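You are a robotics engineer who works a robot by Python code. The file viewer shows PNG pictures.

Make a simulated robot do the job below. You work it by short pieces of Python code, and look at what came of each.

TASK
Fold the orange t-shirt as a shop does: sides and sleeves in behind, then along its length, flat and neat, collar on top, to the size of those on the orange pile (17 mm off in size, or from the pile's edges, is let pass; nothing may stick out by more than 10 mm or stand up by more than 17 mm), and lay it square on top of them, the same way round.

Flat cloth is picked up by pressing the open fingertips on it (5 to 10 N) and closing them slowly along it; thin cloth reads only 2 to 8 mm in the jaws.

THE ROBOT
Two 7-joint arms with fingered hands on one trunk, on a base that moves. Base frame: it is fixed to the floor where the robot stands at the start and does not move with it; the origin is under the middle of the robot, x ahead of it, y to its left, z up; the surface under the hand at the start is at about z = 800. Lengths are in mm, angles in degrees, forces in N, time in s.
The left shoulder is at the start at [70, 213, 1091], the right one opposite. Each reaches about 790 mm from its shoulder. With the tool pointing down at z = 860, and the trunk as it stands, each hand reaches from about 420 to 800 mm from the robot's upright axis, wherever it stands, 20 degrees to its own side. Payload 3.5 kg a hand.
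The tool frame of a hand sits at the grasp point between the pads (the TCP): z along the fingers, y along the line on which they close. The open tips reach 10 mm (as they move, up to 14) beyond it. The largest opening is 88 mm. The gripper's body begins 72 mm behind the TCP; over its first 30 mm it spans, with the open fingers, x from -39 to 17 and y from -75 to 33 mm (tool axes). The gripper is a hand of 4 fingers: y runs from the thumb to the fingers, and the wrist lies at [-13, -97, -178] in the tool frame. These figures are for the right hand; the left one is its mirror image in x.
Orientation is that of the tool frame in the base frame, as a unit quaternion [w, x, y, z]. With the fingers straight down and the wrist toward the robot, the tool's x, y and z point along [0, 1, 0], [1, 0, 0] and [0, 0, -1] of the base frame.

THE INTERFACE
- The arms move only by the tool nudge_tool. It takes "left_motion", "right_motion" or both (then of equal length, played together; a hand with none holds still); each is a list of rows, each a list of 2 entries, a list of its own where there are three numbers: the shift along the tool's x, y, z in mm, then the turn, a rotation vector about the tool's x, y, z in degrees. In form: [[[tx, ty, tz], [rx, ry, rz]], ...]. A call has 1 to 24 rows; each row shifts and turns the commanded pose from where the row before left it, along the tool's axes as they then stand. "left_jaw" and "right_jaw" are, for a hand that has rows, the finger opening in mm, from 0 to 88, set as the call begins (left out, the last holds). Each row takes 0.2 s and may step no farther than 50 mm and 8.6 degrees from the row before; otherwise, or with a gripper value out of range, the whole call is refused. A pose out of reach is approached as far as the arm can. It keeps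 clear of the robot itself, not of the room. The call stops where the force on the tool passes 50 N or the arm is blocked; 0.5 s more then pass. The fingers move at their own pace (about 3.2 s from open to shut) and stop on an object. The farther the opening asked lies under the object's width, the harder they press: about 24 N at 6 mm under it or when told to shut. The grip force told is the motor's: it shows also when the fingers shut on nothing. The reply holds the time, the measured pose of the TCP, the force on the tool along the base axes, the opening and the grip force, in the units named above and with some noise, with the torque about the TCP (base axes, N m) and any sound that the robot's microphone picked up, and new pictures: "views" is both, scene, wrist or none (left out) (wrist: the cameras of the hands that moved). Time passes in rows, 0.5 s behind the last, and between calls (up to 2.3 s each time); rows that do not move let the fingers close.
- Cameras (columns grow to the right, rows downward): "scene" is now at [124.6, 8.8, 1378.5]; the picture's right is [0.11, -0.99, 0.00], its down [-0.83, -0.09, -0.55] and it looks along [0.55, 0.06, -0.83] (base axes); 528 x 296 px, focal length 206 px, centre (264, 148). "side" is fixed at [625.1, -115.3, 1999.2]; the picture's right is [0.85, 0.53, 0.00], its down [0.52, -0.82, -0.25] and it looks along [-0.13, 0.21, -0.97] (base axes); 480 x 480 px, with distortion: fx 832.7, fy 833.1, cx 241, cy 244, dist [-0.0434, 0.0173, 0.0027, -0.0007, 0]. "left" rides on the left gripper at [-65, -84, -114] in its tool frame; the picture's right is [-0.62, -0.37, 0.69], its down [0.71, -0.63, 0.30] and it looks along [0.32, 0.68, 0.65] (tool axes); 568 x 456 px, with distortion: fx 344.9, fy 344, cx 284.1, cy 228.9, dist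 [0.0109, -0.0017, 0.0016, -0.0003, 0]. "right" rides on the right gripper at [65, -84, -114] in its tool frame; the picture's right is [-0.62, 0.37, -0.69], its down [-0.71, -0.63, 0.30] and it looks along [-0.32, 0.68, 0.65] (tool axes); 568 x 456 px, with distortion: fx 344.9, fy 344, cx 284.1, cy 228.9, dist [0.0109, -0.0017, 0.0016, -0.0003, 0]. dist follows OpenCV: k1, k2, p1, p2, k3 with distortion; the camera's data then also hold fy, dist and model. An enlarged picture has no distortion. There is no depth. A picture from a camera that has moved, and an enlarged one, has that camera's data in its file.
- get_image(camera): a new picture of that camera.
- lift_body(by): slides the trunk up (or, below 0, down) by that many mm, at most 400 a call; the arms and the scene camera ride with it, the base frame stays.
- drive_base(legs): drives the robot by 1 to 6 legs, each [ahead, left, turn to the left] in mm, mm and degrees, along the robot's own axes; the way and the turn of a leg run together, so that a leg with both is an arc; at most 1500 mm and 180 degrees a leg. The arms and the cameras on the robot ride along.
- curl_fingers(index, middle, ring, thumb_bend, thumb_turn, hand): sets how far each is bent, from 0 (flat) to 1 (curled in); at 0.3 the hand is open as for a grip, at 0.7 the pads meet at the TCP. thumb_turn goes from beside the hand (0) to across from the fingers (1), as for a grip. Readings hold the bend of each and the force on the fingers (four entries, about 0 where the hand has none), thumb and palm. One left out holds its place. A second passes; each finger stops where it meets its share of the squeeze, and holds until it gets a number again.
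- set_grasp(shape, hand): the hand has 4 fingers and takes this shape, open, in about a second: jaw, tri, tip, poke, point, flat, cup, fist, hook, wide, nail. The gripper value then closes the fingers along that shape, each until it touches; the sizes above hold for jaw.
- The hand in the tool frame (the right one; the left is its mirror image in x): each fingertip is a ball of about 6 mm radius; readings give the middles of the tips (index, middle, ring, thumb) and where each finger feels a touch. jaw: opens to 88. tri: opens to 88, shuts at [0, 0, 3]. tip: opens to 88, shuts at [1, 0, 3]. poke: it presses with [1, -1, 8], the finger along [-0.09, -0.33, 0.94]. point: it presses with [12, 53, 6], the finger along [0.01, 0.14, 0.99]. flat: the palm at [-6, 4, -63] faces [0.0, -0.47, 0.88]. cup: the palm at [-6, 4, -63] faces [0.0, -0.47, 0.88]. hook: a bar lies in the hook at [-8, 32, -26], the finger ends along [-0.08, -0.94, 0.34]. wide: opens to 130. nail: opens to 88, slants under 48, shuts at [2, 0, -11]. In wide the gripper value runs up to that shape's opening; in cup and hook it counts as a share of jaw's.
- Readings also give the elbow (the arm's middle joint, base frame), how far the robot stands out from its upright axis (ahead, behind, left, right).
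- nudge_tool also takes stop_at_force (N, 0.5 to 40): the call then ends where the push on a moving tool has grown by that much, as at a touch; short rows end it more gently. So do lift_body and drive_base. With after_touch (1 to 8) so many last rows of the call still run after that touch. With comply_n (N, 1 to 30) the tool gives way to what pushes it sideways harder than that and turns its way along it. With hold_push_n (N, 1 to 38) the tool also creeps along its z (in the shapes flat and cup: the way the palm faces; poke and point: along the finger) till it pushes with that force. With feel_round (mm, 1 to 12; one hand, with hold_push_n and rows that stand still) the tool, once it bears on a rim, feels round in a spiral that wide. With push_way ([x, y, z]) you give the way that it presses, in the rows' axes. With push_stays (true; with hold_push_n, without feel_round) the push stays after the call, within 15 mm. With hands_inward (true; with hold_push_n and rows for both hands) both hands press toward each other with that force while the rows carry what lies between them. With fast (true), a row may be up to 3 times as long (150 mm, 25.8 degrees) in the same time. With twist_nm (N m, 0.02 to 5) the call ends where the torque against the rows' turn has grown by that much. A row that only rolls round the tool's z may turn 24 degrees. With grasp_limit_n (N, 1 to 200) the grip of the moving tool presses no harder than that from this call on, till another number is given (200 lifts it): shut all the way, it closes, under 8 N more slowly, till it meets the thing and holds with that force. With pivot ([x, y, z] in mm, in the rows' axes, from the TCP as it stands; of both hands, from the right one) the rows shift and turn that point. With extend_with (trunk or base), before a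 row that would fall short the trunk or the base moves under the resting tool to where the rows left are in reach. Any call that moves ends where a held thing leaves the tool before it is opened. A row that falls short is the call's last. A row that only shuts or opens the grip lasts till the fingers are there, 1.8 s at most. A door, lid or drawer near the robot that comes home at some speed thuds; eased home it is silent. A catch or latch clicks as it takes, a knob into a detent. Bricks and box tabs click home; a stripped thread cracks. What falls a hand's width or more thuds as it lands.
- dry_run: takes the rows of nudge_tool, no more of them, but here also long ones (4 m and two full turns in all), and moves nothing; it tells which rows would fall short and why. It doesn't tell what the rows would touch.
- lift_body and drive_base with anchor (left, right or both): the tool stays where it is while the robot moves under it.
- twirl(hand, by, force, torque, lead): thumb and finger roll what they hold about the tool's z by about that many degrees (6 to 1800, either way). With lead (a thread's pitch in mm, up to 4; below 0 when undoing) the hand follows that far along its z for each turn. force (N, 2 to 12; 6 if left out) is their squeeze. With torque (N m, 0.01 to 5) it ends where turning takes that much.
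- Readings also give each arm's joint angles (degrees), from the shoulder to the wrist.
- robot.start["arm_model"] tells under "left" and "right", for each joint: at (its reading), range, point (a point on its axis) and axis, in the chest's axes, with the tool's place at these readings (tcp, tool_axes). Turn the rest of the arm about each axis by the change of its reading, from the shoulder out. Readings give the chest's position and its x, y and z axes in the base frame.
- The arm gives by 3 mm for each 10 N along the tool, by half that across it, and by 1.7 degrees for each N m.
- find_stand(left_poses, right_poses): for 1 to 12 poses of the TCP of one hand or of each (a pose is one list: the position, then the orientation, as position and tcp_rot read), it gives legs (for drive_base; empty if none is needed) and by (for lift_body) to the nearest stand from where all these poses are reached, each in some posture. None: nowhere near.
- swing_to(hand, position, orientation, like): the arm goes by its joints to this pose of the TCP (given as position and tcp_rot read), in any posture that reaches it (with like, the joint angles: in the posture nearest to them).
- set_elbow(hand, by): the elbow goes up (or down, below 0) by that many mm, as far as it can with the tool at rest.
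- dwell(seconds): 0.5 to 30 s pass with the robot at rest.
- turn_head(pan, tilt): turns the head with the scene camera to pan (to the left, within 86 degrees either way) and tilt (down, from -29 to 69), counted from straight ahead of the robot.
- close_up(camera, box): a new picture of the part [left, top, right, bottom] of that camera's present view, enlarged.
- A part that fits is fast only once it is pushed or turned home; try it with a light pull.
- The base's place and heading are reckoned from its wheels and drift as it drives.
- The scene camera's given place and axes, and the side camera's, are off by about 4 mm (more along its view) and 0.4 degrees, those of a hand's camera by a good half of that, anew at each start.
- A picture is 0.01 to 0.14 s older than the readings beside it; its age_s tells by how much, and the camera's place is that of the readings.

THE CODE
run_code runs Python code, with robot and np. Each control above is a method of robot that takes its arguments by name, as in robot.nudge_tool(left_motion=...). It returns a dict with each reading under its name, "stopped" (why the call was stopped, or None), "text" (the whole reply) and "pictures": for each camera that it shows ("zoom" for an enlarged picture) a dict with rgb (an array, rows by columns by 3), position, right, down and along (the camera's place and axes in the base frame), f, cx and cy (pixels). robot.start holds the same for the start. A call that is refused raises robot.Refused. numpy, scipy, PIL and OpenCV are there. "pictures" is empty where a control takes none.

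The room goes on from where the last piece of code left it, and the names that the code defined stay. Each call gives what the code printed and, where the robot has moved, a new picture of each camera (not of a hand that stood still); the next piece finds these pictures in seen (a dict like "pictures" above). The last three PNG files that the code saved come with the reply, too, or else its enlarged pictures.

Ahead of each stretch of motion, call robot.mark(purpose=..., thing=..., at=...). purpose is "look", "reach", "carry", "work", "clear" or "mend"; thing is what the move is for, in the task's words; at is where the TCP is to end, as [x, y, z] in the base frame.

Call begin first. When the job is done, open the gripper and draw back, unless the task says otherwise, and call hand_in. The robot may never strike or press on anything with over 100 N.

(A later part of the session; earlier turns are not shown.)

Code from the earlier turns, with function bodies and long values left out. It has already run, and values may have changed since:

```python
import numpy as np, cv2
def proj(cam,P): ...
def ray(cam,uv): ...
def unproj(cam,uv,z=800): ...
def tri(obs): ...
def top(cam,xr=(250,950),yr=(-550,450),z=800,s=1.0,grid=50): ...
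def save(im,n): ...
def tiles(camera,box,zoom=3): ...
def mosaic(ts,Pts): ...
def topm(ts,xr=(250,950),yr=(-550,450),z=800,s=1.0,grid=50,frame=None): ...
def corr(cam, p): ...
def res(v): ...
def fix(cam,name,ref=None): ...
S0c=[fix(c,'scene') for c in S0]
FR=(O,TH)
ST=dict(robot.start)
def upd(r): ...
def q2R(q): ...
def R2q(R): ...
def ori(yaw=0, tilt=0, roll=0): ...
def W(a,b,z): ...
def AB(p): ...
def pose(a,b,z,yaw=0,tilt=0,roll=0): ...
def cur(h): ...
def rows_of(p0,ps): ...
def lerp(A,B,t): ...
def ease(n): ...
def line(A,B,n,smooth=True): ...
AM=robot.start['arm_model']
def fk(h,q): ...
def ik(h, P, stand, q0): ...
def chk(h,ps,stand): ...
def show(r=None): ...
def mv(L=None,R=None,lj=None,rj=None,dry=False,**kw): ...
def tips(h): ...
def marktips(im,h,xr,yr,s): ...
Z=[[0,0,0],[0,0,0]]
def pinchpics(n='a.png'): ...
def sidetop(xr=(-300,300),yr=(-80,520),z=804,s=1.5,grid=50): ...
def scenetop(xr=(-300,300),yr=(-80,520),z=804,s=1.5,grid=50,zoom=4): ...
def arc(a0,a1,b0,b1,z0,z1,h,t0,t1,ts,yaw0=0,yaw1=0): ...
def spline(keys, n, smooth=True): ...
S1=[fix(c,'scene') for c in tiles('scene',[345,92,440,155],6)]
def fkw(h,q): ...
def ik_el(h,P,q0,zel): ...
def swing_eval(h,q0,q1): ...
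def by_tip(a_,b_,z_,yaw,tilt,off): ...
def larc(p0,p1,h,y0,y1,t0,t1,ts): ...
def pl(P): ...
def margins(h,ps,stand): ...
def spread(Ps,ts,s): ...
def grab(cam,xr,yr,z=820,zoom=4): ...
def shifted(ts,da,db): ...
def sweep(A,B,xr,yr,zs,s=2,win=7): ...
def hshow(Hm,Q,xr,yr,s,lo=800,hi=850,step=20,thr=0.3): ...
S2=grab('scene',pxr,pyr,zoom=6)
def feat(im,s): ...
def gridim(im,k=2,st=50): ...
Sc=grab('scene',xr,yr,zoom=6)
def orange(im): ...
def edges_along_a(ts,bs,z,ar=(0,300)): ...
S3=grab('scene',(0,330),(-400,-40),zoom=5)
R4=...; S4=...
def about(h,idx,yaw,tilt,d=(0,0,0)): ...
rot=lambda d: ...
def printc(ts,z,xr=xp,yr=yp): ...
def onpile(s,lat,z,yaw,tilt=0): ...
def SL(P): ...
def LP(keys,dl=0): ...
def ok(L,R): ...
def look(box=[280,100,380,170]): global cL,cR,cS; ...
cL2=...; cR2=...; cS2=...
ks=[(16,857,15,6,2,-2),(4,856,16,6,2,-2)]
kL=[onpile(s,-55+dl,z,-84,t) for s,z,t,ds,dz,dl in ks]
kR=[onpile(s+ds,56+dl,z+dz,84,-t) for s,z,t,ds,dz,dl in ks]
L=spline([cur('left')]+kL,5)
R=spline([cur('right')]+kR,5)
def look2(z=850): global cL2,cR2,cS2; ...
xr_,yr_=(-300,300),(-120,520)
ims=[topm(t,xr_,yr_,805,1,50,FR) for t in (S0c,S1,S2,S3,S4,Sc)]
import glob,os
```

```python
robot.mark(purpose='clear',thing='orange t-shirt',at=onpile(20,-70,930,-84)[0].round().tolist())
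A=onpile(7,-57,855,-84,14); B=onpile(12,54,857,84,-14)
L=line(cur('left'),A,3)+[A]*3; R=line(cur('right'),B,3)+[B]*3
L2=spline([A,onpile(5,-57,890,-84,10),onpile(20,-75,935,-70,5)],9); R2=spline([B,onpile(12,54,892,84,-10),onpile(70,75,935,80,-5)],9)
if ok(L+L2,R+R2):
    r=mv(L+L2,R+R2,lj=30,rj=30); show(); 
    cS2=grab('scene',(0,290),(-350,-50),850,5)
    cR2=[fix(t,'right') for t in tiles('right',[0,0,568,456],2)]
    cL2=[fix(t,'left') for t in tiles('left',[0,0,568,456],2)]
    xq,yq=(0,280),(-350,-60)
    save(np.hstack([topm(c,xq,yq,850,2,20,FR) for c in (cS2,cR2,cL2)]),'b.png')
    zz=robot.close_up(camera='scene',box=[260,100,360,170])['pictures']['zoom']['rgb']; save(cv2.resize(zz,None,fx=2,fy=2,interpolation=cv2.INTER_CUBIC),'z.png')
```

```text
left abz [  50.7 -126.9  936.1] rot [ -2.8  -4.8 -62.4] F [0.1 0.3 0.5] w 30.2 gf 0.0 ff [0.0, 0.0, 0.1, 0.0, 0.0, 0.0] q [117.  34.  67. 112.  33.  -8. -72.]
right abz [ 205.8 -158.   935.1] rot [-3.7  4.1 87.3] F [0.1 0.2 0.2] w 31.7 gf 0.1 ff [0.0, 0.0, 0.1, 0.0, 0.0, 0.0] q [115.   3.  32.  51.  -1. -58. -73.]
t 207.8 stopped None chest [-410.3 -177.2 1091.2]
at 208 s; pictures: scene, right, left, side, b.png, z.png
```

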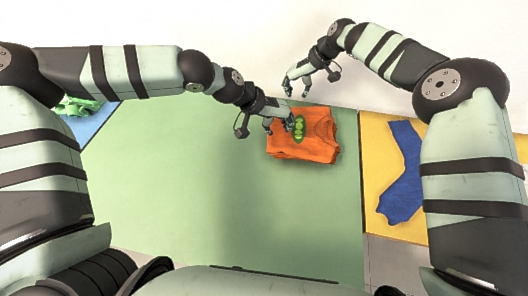

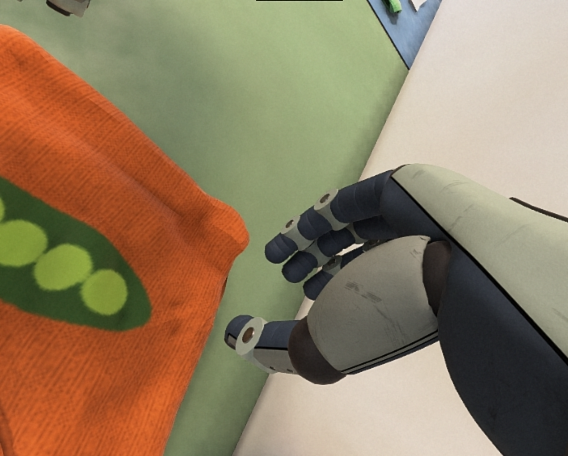

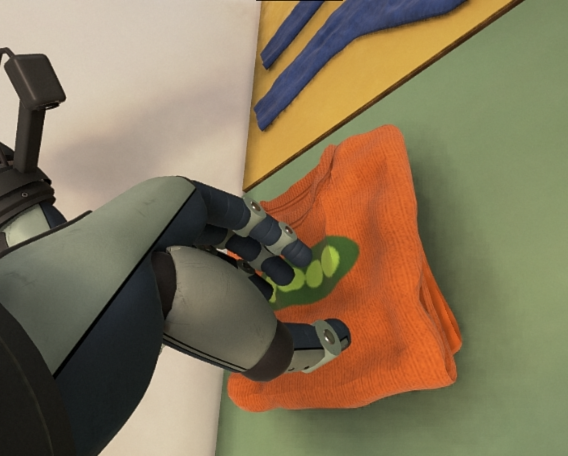

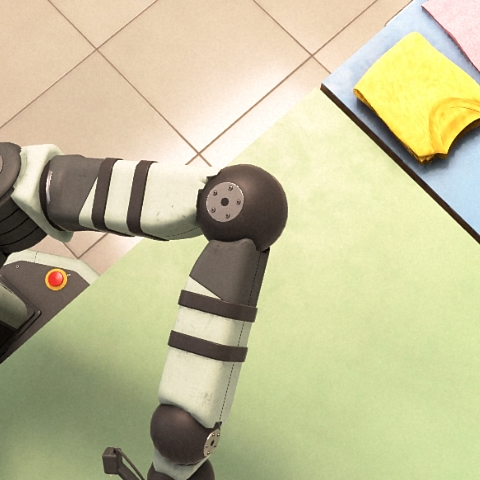

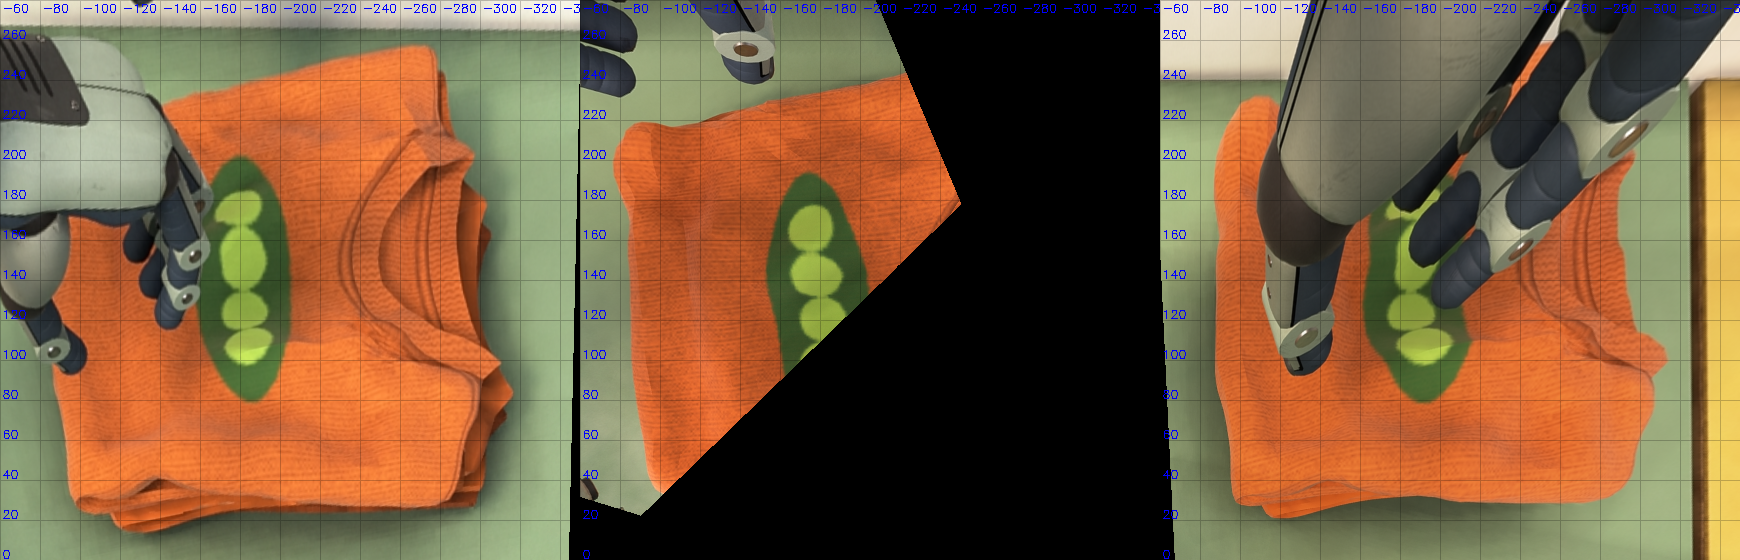

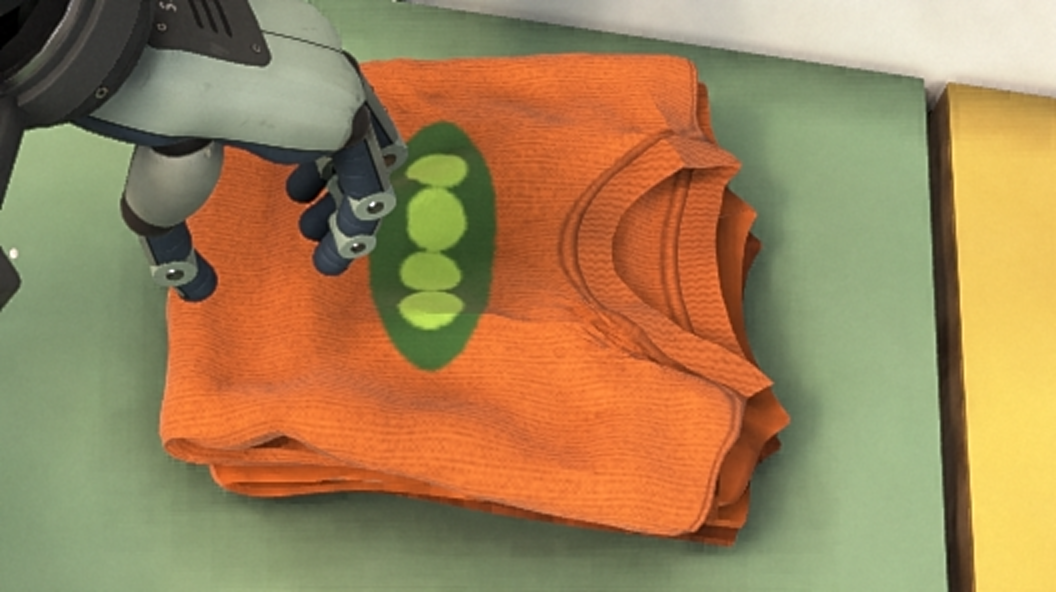

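```python
print(AB(cR2[0]['position']).round(),AB(cL2[0]['position']).round(),AB(cS2[0]['position']).round())
bs=np.arange(-90,-290,-15)
for z in (845,855,865):
    print('z',z)
    for nm,c in (('S',cS2),('R',cR2),('L',cL2)):
        e=edges_along_a(c,bs,z,(0,290)); print(nm,'far ',np.round(e[:,0]).tolist()); 
        if nm!='R': print(nm,'near',np.round(e[:,1]).tolist())
xq,yq=(10,270),(-330,-70)
zs=np.arange(825,885,1.5)
H1,Q1=sweep(cS2,cL2,xq,yq,zs); H2,Q2=sweep(cS2,cR2,xq,yq,zs)
save(np.hstack([hshow(H1,Q1,xq,yq,2,830,880),hshow(H2,Q2,xq,yq,2,830,880)]),'a.png')
```

```text
[ 140. -227. 1052.] [ -51.  -73. 1046.] [-294. -158. 1380.]
z 845
S far  [143.0, 175.0, 172.0, 163.0, 236.0, 239.0, 243.0, 246.0, 250.0, 255.0, 258.0, 261.0, 262.0, 233.0]
S near [77.0, 26.0, 19.0, 17.0, 21.0, 25.0, 27.0, 27.0, 27.0, 27.0, 27.0, 28.0, 29.0, 30.0]
R far  [221.0, 219.0, 222.0, 227.0, 231.0, 234.0, 236.0, 240.0, 243.0, 242.0, 206.0, nan, nan, nan]
L far  [211.0, 237.0, 234.0, 97.0, 146.0, 177.0, 93.0, 82.0, 206.0, 143.0, 247.0, 266.0, 186.0, 200.0]
L near [86.0, 29.0, 23.0, 25.0, 29.0, 32.0, 34.0, 34.0, 32.0, 31.0, 31.0, 31.0, 31.0, 33.0]
z 855
S far  [133.0, 167.0, 163.0, 154.0, 226.0, 229.0, 233.0, 236.0, 240.0, 245.0, 248.0, 250.0, 252.0, 210.0]
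S near [76.0, 21.0, 14.0, 11.0, 15.0, 19.0, 22.0, 21.0, 21.0, 21.0, 21.0, 22.0, 23.0, 24.0]
R far  [216.0, 216.0, 216.0, 222.0, 225.0, 229.0, 232.0, 234.0, 238.0, 237.0, 202.0, nan, nan, nan]
L far  [201.0, 224.0, 98.0, 91.0, 156.0, 101.0, 80.0, 78.0, 159.0, 139.0, 245.0, 168.0, 184.0, 194.0]
L near [77.0, 25.0, 19.0, 22.0, 26.0, 28.0, 30.0, 30.0, 27.0, 27.0, 27.0, 27.0, 28.0, 34.0]
z 865
S far  [122.0, 158.0, 154.0, 145.0, 216.0, 219.0, 223.0, 227.0, 231.0, 235.0, 238.0, 240.0, 241.0, 196.0]
S near [74.0, 15.0, 8.0, 5.0, 9.0, 13.0, 16.0, 15.0, 15.0, 15.0, 15.0, 16.0, 17.0, 18.0]
R far  [202.0, 213.0, 212.0, 216.0, 248.0, 224.0, 226.0, 229.0, 232.0, 232.0, 197.0, nan, nan, nan]
L far  [191.0, 210.0, 85.0, 86.0, 151.0, 88.0, 69.0, 179.0, 124.0, 220.0, 235.0, 167.0, 179.0, 100.0]
L near [68.0, 21.0, 16.0, 19.0, 23.0, 25.0, 26.0, 24.0, 23.0, 23.0, 23.0, 23.0, 27.0, 58.0]
at 208 s; pictures: a.png
```

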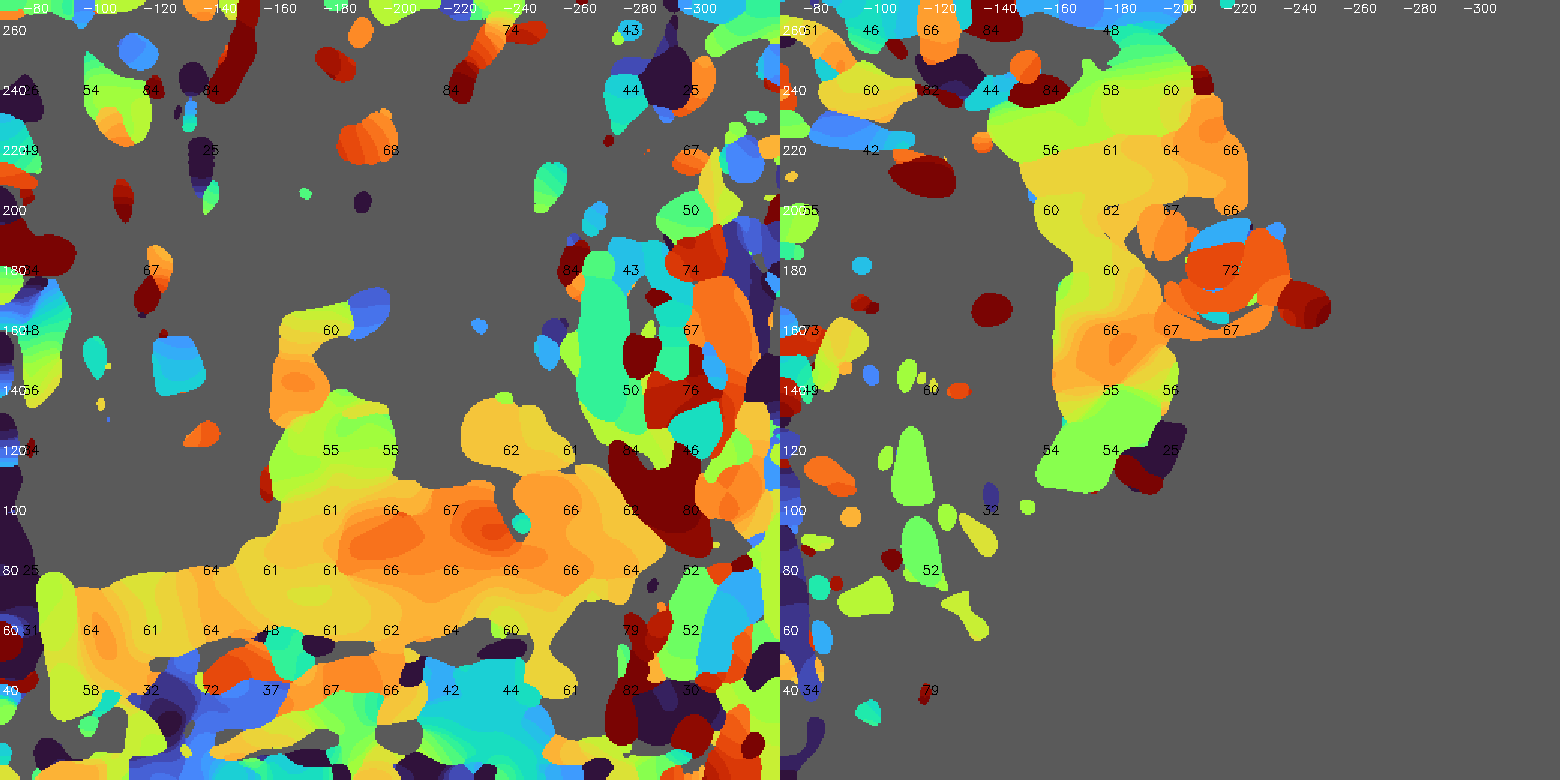

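```python
print(np.array(AM['left']['range']).tolist()); print(np.array(AM['right']['range']).tolist())
def both(keys,latL=-70,latR=62):
    return [onpile(s,latL,z,-84,t) for s,z,t in keys],[onpile(s,latR,z,84,-t) for s,z,t in keys]
L,R=both([(166,900,0),(166,845,0),(150,915,0),(90,1000,5)])
st=(-410,-177,5.1,1091); print(margins('left',L,st)); print(margins('right',R,st))
for st in [(-420,30,5.1,1091),(-415,50,5.1,1091),(-410,70,5.1,1091)]:
    L,R=both([(-115,1000,10),(-165,920,20),(-200,830,33),(-205,812,33)])
    print(st); print(margins('left',L,st)); print(margins('right',R,st))
    L,R=both([(-215,812,20),(-170,930,10),(-110,1000,5)],-72,72); print(margins('left',L,st)); print(margins('right',R,st))
    # hem flaps and sleeve with the right hand
    for yaw in (0,20):
        print(' hem',yaw,margins('right',[onpile(100,0,900,yaw),onpile(175,0,845,yaw),onpile(175,70,845,yaw),onpile(175,-70,845,yaw)],st))
    print(' sleeve',margins('right',[onpile(-130,25,810,0),onpile(-130,75,810,0)],st),margins('left',[onpile(-130,25,810,-20),onpile(-130,75,810,-20)],st))
```

```text
[[-66.0, 170.0], [-23.0, 147.0], [-147.0, 147.0], [2.0, 144.0], [-84.0, 84.0], [-115.0, 115.0], [-172.0, 172.0]]
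[[-66.0, 170.0], [-23.0, 147.0], [-147.0, 147.0], [2.0, 144.0], [-84.0, 84.0], [-115.0, 115.0], [-172.0, 172.0]]
['0/j2:2/el82', '0/j2:1/el80', '0/j2:5/el85', '0/j2:20/el94']
['0/j2:17/el56', '0/j2:16/el54', '0/j2:16/el57', '0/j2:6/el51']
(-420, 30, 5.1, 1091)
['0/j2:25/el101', '0/j2:40/el110', '0/j2:47/el105', '0/j2:47/el103']
['0/j2:4/el57', '0/j2:-9/el51', '20/j2:-19/el41', '22/j2:-19/el41']
['0/j2:44/el106', '0/j2:34/el108', '0/j2:21/el98']
['0/j2:-19/el27', '0/j2:-4/el50', '0/j2:6/el53']
 hem 0 ['0/j2:30/el111', '0/j2:39/el104', '0/j2:33/el85', '0/j2:42/el119']
 hem 20 ['0/j2:36/el107', '0/j2:44/el97', '0/j2:37/el78', '0/j2:46/el113']
 sleeve ['0/j2:-1/el97', '0/j2:-3/el83'] ['0/j2:5/el84', '0/j2:1/el69']
(-415, 50, 5.1, 1091)
['0/j2:22/el101', '0/j2:37/el111', '0/j2:45/el106', '0/j2:45/el104']
['0/j2:7/el62', '0/j2:-6/el57', '10/j2:-19/el42', '12/j2:-19/el41']
['0/j2:42/el107', '0/j2:32/el109', '0/j2:18/el98']
['0/j2:-15/el40', '0/j2:0/el57', '0/j2:10/el59']
 hem 0 ['0/j2:32/el112', '0/j2:41/el103', '0/j2:35/el85', '0/j2:43/el118']
 hem 20 ['0/j2:38/el107', '0/j2:46/el97', '0/j2:39/el77', '0/j2:46/el112']
 sleeve ['0/j2:2/el101', '0/j2:0/el87'] ['0/j2:1/el83', '0/j2:-2/el68']
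(-410, 70, 5.1, 1091)
['0/j2:19/el100', '0/j2:34/el111', '0/j2:42/el107', '0/j2:42/el105']
['0/j2:10/el66', '0/j2:-3/el63', '0/j2:-19/el45', '2/j2:-19/el42']
['0/j2:39/el108', '0/j2:29/el109', '0/j2:15/el97']
['0/j2:-12/el49', '0/j2:3/el62', '0/j2:13/el63']
 hem 0 ['0/j2:34/el112', '0/j2:43/el103', '0/j2:36/el85', '0/j2:43/el117']
 hem 20 ['0/j2:40/el107', '0/j2:47/el96', '0/j2:41/el77', '0/j2:46/el110']
 sleeve ['0/j2:5/el104', '0/j2:3/el91'] ['0/j2:-2/el81', '0/j2:-5/el66']
at 208 s; pictures: none, as the robot has not moved
```

```python
PL=onpile(167,-70,853,-84,0); PR=onpile(165,62,855,84,0)
L=spline([cur('left'),onpile(130,-72,915,-82,0),onpile(165,-70,885,-84,0),PL],12); R=spline([cur('right'),onpile(140,66,915,84,0),onpile(163,62,887,84,0),PR],12)
if ok(L,R):
    robot.mark(purpose='mend',thing='orange t-shirt (too wide at the collar end: take the shoulders)',at=PL[0].round().tolist())
    r=mv(L,R,lj=26,rj=26); show(); print(SL(tips('left')).round(1)); print(SL(tips('right')).round(1)); pinchpics('p.png')
    zz=robot.close_up(camera='scene',box=[275,100,375,170])['pictures']['zoom']['rgb']; save(cv2.resize(zz,None,fx=2,fy=2,interpolation=cv2.INTER_CUBIC),'z.png')
```

```text
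left abz [  74.3 -271.4  852.8] rot [  0.1   0.4 -76.4] F [-0.3 -0.2  0.5] w 24.2 gf 0.1 ff [0.0, 0.0, 0.0, 0.0, 0.0, 0.0] q [106.   2.  64.  82.  29. -16. -79.]
right abz [ 206.4 -252.5  855.1] rot [-0.2 -0.5 91.6] F [0.2 0.3 0.6] w 25.6 gf 0.0 ff [0.0, 0.0, 0.0, 0.0, 0.0, 0.1] q [108.  16.  27.  56. -11. -55. -84.]
t 211.4 stopped None chest [-410.3 -178.1 1091. ]
[[186.4 -74.3 849.4]
 [184.7 -59.7 850.1]
 [182.7 -45.3 852.1]
 [146.3 -72.  850.4]]
[[146.9  58.5 850.8]
 [147.5  73.7 852. ]
 [149.6  87.5 855.4]
 [184.1  61.3 853.7]]
at 212 s; pictures: scene, right, left, side, p.png, z.png
```

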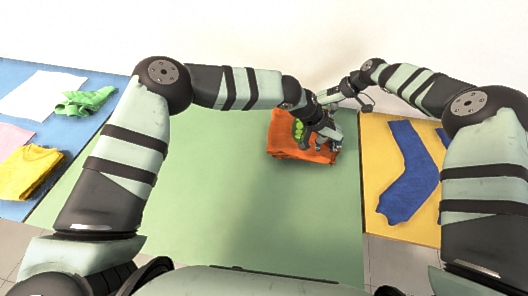

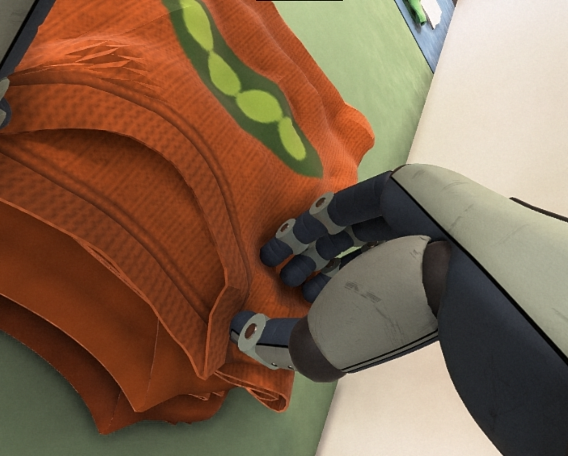

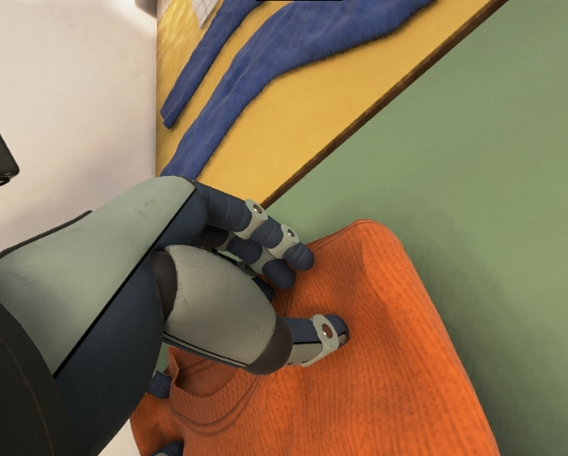

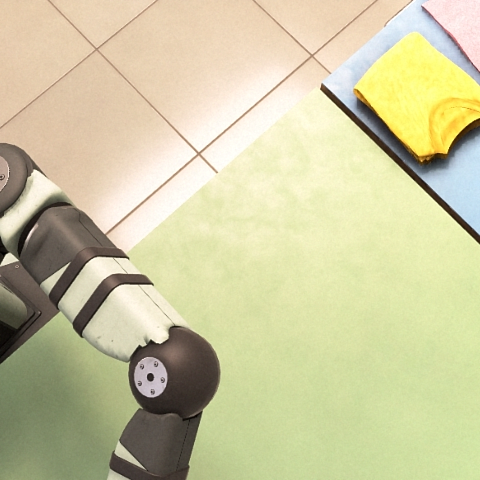

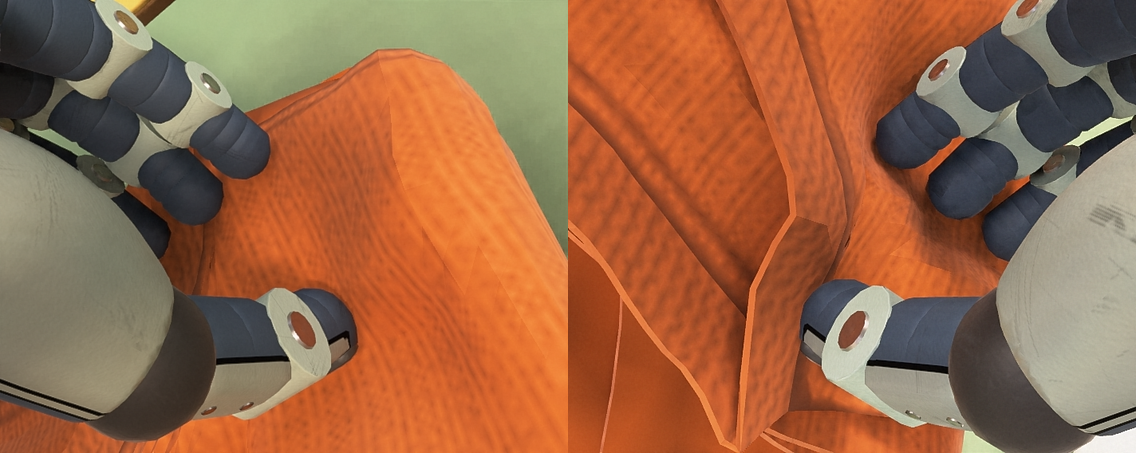

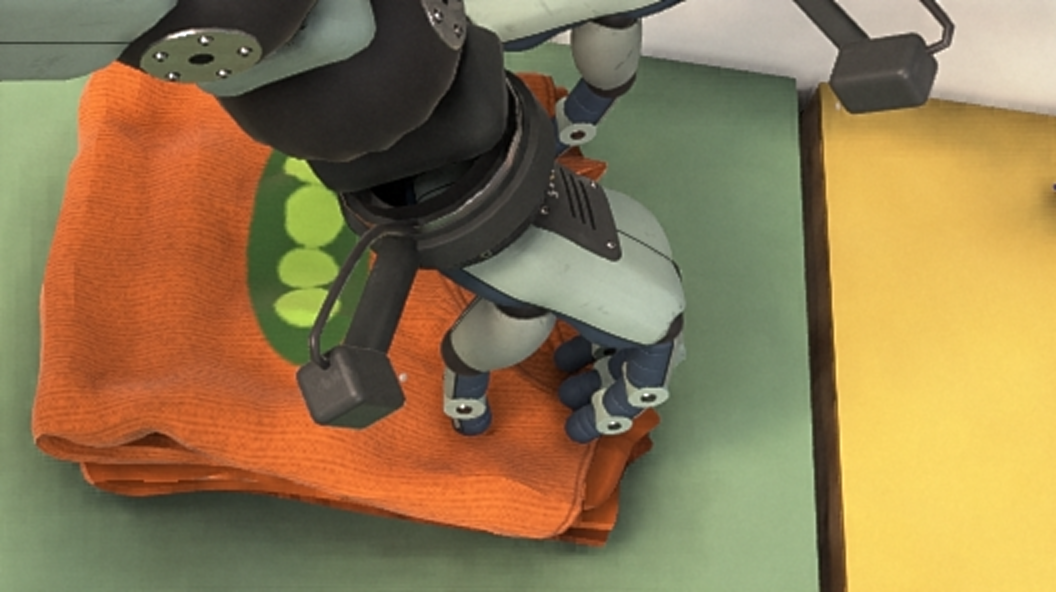

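```python
cR3=fix(robot.close_up(camera='right',box=[60,250,340,456])['pictures']['zoom'],'right')
cS3=fix(robot.close_up(camera='scene',box=[315,100,355,135])['pictures']['zoom'],'scene')
save(np.hstack([topm(c,(160,280),(-330,-240),z,4,10,FR) for c,z in ((cR3,838),(cS3,838),(cS2,838),(R4,826))]),'a.png')
robot.mark(purpose='mend',thing='orange t-shirt (pinch the shoulders)',at=onpile(167,-70,845,-84)[0].round().tolist())
PL=onpile(167,-70,847,-84,0); PR=onpile(165,62,849,84,0)
r=mv(line(cur('left'),PL,2)+[PL]*3,line(cur('right'),PR,2)+[PR]*3,hold_push_n=5); show()
r=upd(robot.nudge_tool(left_motion=[Z]*8,right_motion=[Z]*8,left_jaw=0,right_jaw=0,hold_push_n=5,grasp_limit_n=13)); show()
print(SL(cur('left')[0]),SL(cur('right')[0])); pinchpics('p.png')
```

```text
left abz [  74.9 -271.1  843.4] rot [ -0.3  -0.  -76.5] F [0.  0.  1.6] w 25.5 gf 0.0 ff [0.1, 0.1, 0.1, 0.0, 0.0, 0.1] q [104.   2.  64.  81.  28. -15. -80.]
right abz [ 204.8 -251.8  845.5] rot [ 0.2  0.2 91.6] F [0.1 0.1 1.9] w 23.6 gf 0.0 ff [0.0, 0.0, 0.0, 0.0, 0.1, 0.0] q [106.  16.  27.  55. -11. -55. -84.]
t 212.9 stopped None chest [-410.5 -178.1 1091. ]
left abz [  74.4 -271.7  832.6] rot [ -0.2  -0.1 -76.5] F [-0.1  0.3  4.6] w 0.0 gf 13.1 ff [0.0, 0.1, 0.1, 0.0, 0.0, 0.0] q [103.   1.  63.  80.  27. -14. -80.]
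right abz [ 205.2 -252.2  835. ] rot [ 0.1 -0.1 91.6] F [0.3 1.  4.6] w 0.0 gf 13.2 ff [0.0, 0.1, 0.0, 0.1, 0.1, 0.0] q [105.  16.  27.  54. -12. -55. -84.]
t 218.2 stopped None chest [-410.8 -177.9 1091.4]
[166.94 -70.53 832.6 ] [164.69  61.69 835.  ]
at 219 s; pictures: scene, right, left, side, a.png, p.png
```

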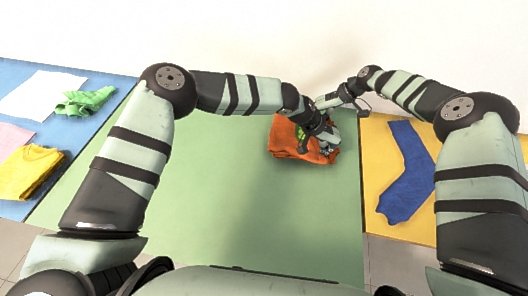

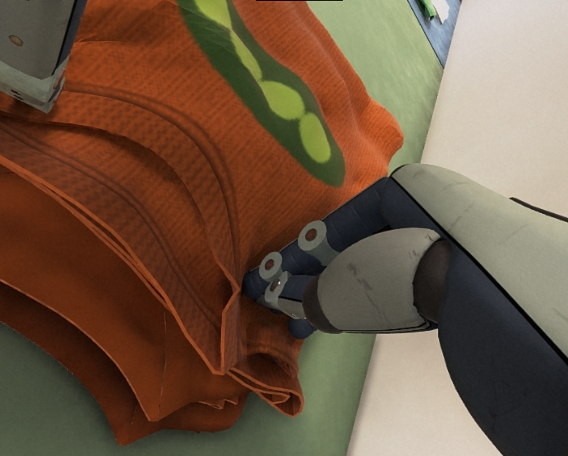

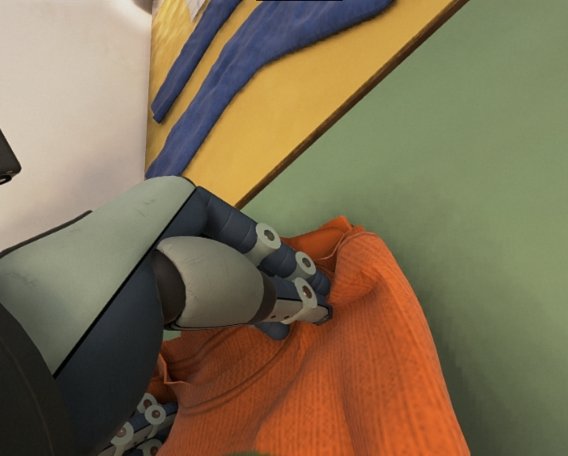

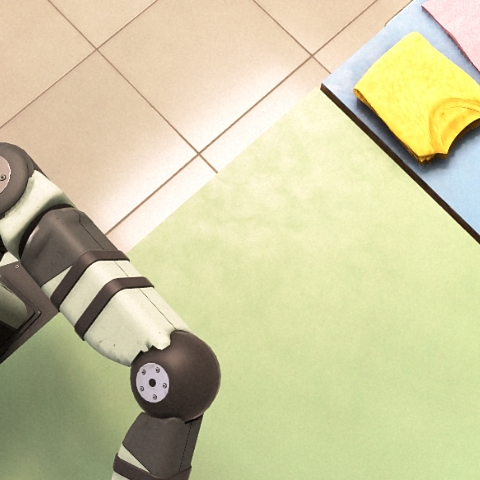

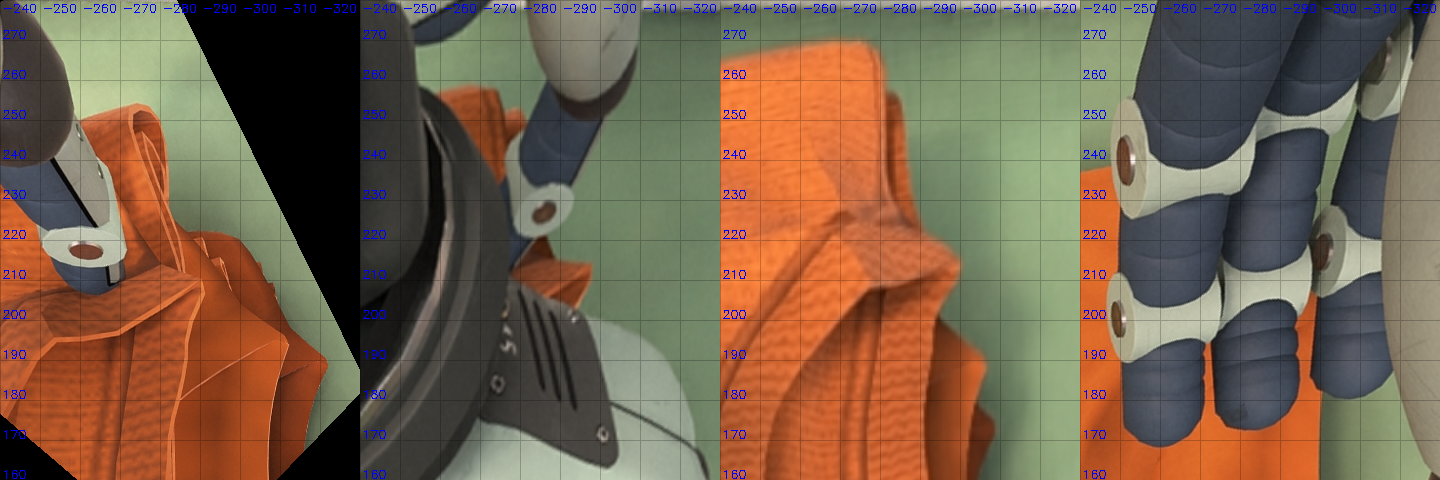

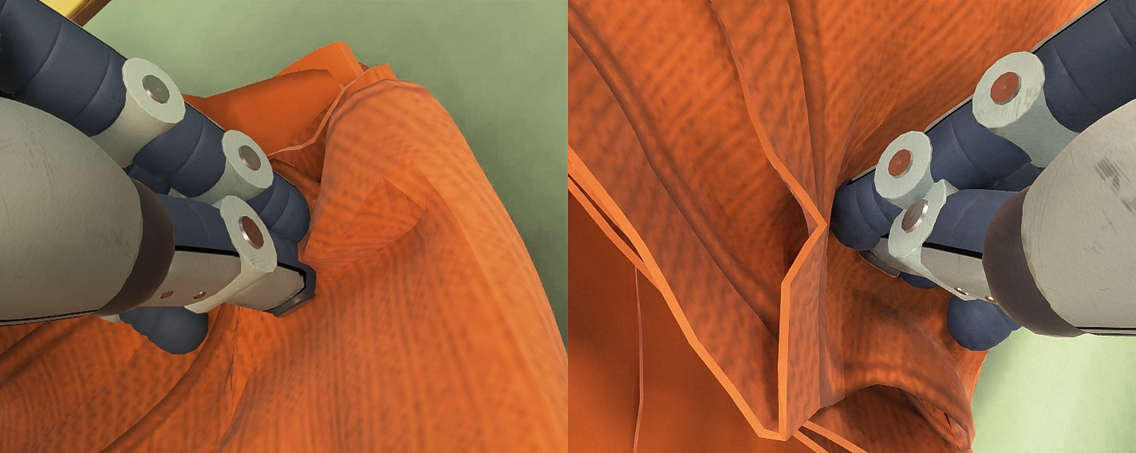

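```python
print(np.round(ST['left_fingertips'],1).tolist(),np.round(ST['right_fingertips'],1).tolist())
robot.mark(purpose='mend',thing='orange t-shirt (open the length fold)',at=onpile(162,-70,875,-84)[0].round().tolist())
PL=onpile(163,-70,875,-84,0); PR=onpile(161,62,877,84,0)
r=mv(line(cur('left'),PL,4),line(cur('right'),PR,4)); show(); pinchpics('p.png')
zz=robot.close_up(camera='scene',box=[275,100,375,170])['pictures']['zoom']['rgb']; save(cv2.resize(zz,None,fx=2,fy=2,interpolation=cv2.INTER_CUBIC),'z.png')
```

```text
[[-5.8, -0.4, 3.6], [8.7, 3.4, 5.0], [22.6, -1.6, 1.5], [0.7, -5.3, 4.6]] [[7.0, -2.2, 1.2], [-9.3, 1.7, 3.8], [-22.7, -0.8, 0.0], [-1.2, 1.0, 2.4]]
left abz [  75.1 -267.9  873.9] rot [  0.1  -0.1 -76.7] F [-0.2  0.4  0.3] w 0.0 gf 12.8 ff [0.0, 0.0, 0.1, 0.1, 0.1, 0.1] q [108.   3.  64.  83.  29. -18. -78.]
right abz [ 205.1 -248.3  874.3] rot [ 0.2  0.2 91.6] F [-0.1  0.2 -0.5] w 0.0 gf 13.1 ff [0.0, 0.0, 0.0, 0.1, 0.0, 0.0] q [110.  16.  27.  56. -11. -57. -82.]
t 220.0 stopped None chest [-410.  -178.1 1091.1]
at 220 s; pictures: scene, right, left, side, p.png, z.png
```

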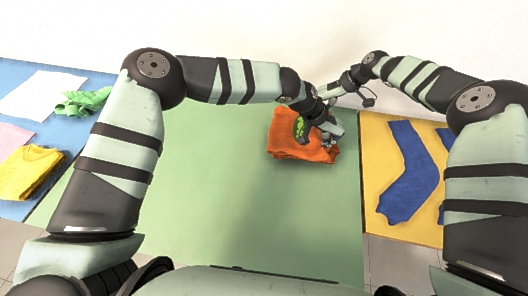

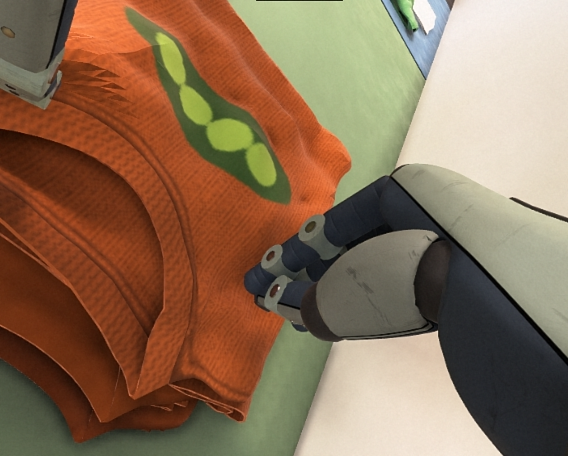

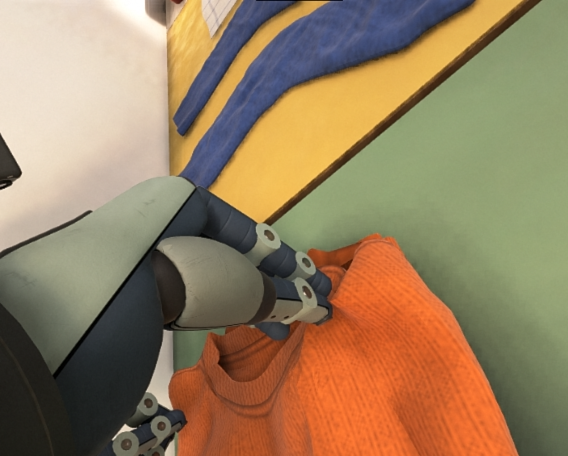

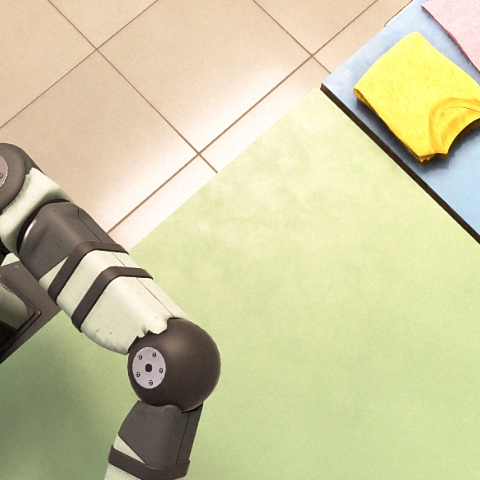

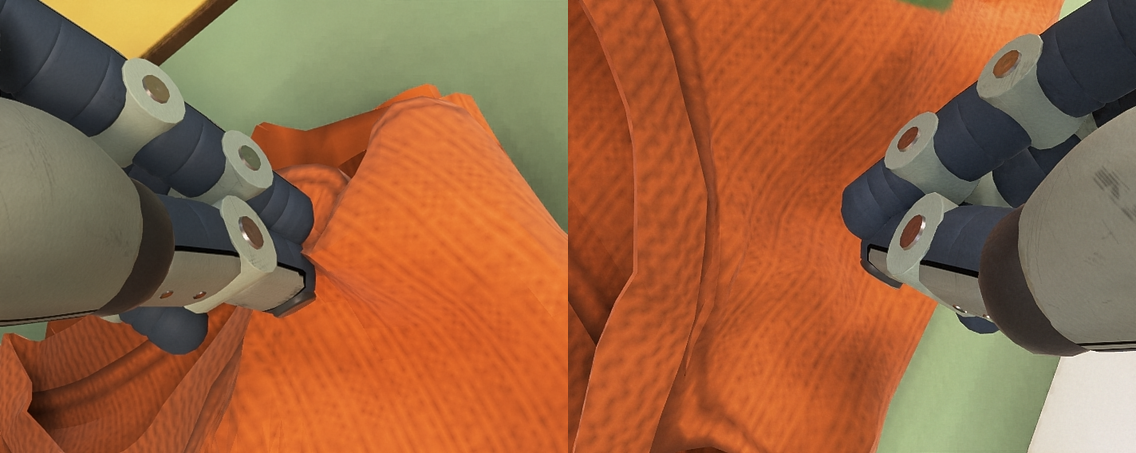

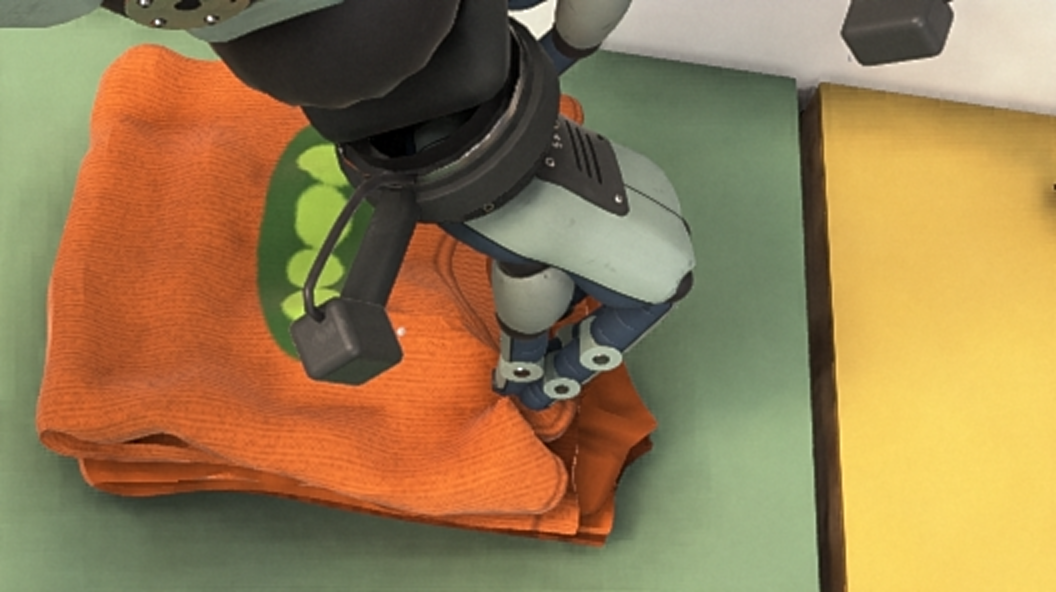

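```python
cR2=[fix(t,'right') for t in tiles('right',[0,0,568,456],2)]
cL2=[fix(t,'left') for t in tiles('left',[100,100,568,456],2)]
cS2=grab('scene',(0,290),(-350,-50),850,5)
xq,yq=(0,280),(-340,-160)
save(np.hstack([topm(c,xq,yq,z,3,20,FR) for c,z in ((cR2,850),(cS2,840),(cL2,840))]),'b.png')
```

```text
at 220 s; pictures: b.png
```

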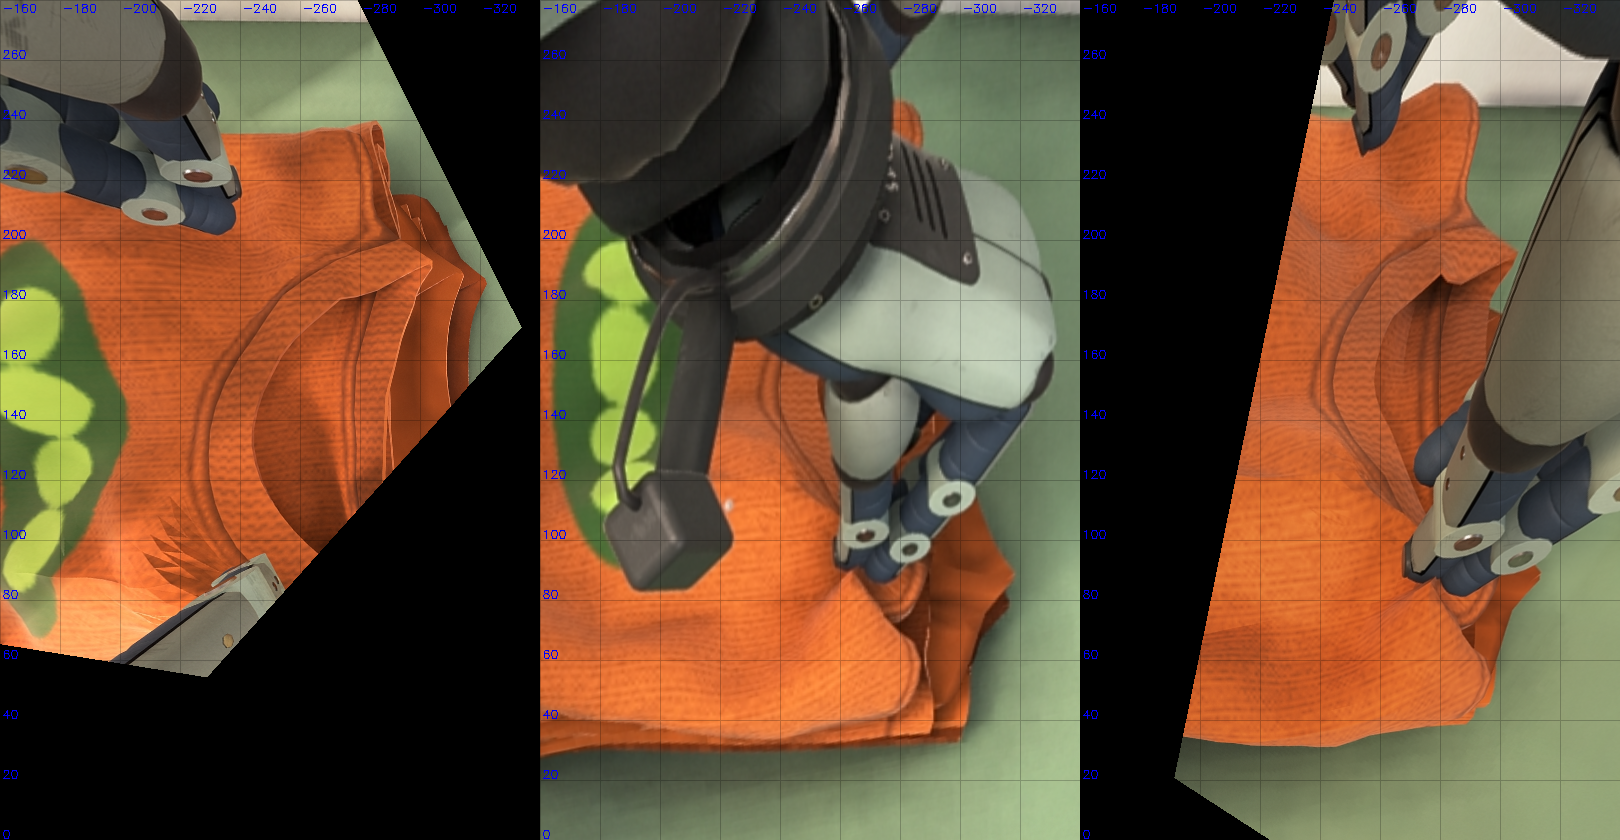

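```python
robot.mark(purpose='mend',thing='orange t-shirt (grip the far shoulder again)',at=onpile(168,60,836,84)[0].round().tolist())
PR=onpile(168,60,836,84,0)
R=line(cur('right'),onpile(166,60,868,84,0),4,False)+line(onpile(166,60,868,84,0),PR,5)+[PR]*2
r=mv(None,R,rj=34); show()
r=upd(robot.nudge_tool(right_motion=[Z]*5,hold_push_n=7)); show(); print(SL(tips('right')).round(1)); pinchpics('p.png')
```

```text
left abz [  75.  -267.7  873.6] rot [  0.1  -0.1 -76.7] F [-0.   0.5  0.3] w 0.0 gf 12.6 ff [0.1, 0.0, 0.0, 0.0, 0.0, 0.1] q [108.   2.  64.  83.  28. -18. -78.]
right abz [ 204.4 -256.   838.2] rot [ 0.2 -0.2 91.7] F [-0.3  0.6  4.3] w 35.8 gf 0.1 ff [0.1, 0.0, 0.0, 0.0, 0.0, 0.0] q [106.  16.  26.  55. -13. -55. -84.]
t 223.1 stopped None chest [-410.5 -177.9 1091.1]
left abz [  74.9 -267.5  873.8] rot [  0.1  -0.1 -76.7] F [-0.   0.5  0.4] w 0.0 gf 13.1 ff [0.0, 0.0, 0.0, 0.0, 0.0, 0.0] q [108.   2.  64.  83.  28. -18. -78.]
right abz [ 204.9 -255.1  835.8] rot [ 0.2 -0.2 91.7] F [-0.1  1.4  5.9] w 24.5 gf 0.4 ff [0.1, 0.0, 0.1, 0.0, 0.0, 0.0] q [105.  16.  26.  54. -13. -55. -84.]
t 224.6 stopped None chest [-411.1 -177.6 1091.1]
[[149.6  57.5 832.9]
 [150.6  72.2 833.2]
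 [156.7  85.3 834.8]
 [185.   59.3 833.1]]
at 225 s; pictures: scene, right, side, p.png
```

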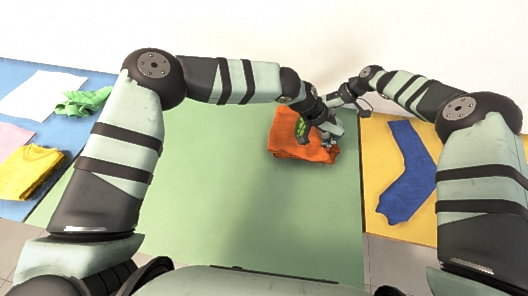

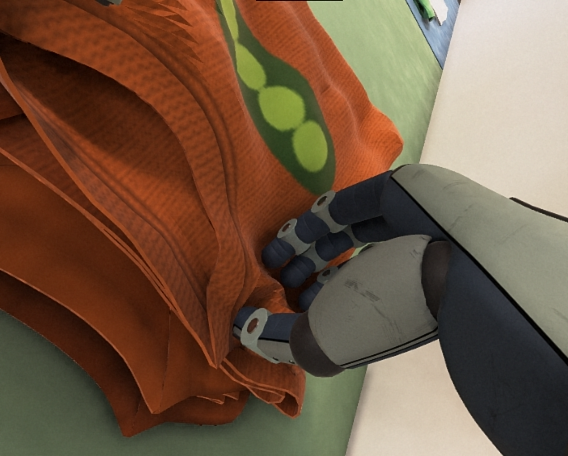

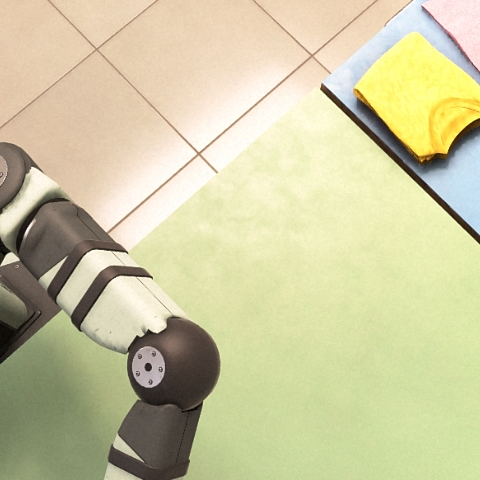

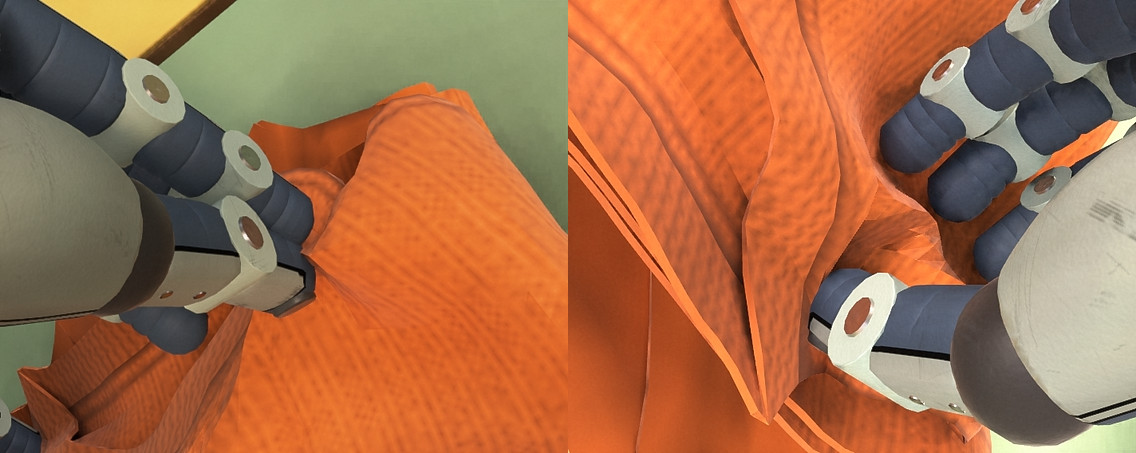

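```python
r=upd(robot.nudge_tool(right_motion=[Z]*7,right_jaw=0,hold_push_n=7,grasp_limit_n=13)); print(np.round(ST['right_fingertips'],1).tolist())
PR=onpile(163,60,877,84,0)
r=mv(None,line(cur('right'),PR,4)); show(); pinchpics('p.png')
```

```text
[[3.5, 9.3, 2.1], [-10.0, 10.1, 2.8], [-23.0, 7.0, 0.6], [1.4, -6.3, 0.2]]
left abz [  75.5 -267.7  873.7] rot [  0.1  -0.1 -76.7] F [-0.1  0.6  0.6] w 0.0 gf 13.0 ff [0.0, 0.0, 0.0, 0.0, 0.0, 0.0] q [108.   3.  64.  83.  28. -18. -78.]
right abz [ 202.8 -252.2  873.1] rot [-0.2  0.2 91.2] F [-0.3  0.2  0.1] w 9.7 gf 13.4 ff [0.0, 0.0, 0.0, 0.0, 0.0, 0.1] q [111.  16.  26.  58. -12. -56. -82.]
t 228.2 stopped None chest [-410. -178. 1091.]
at 229 s; pictures: scene, right, side, p.png
```

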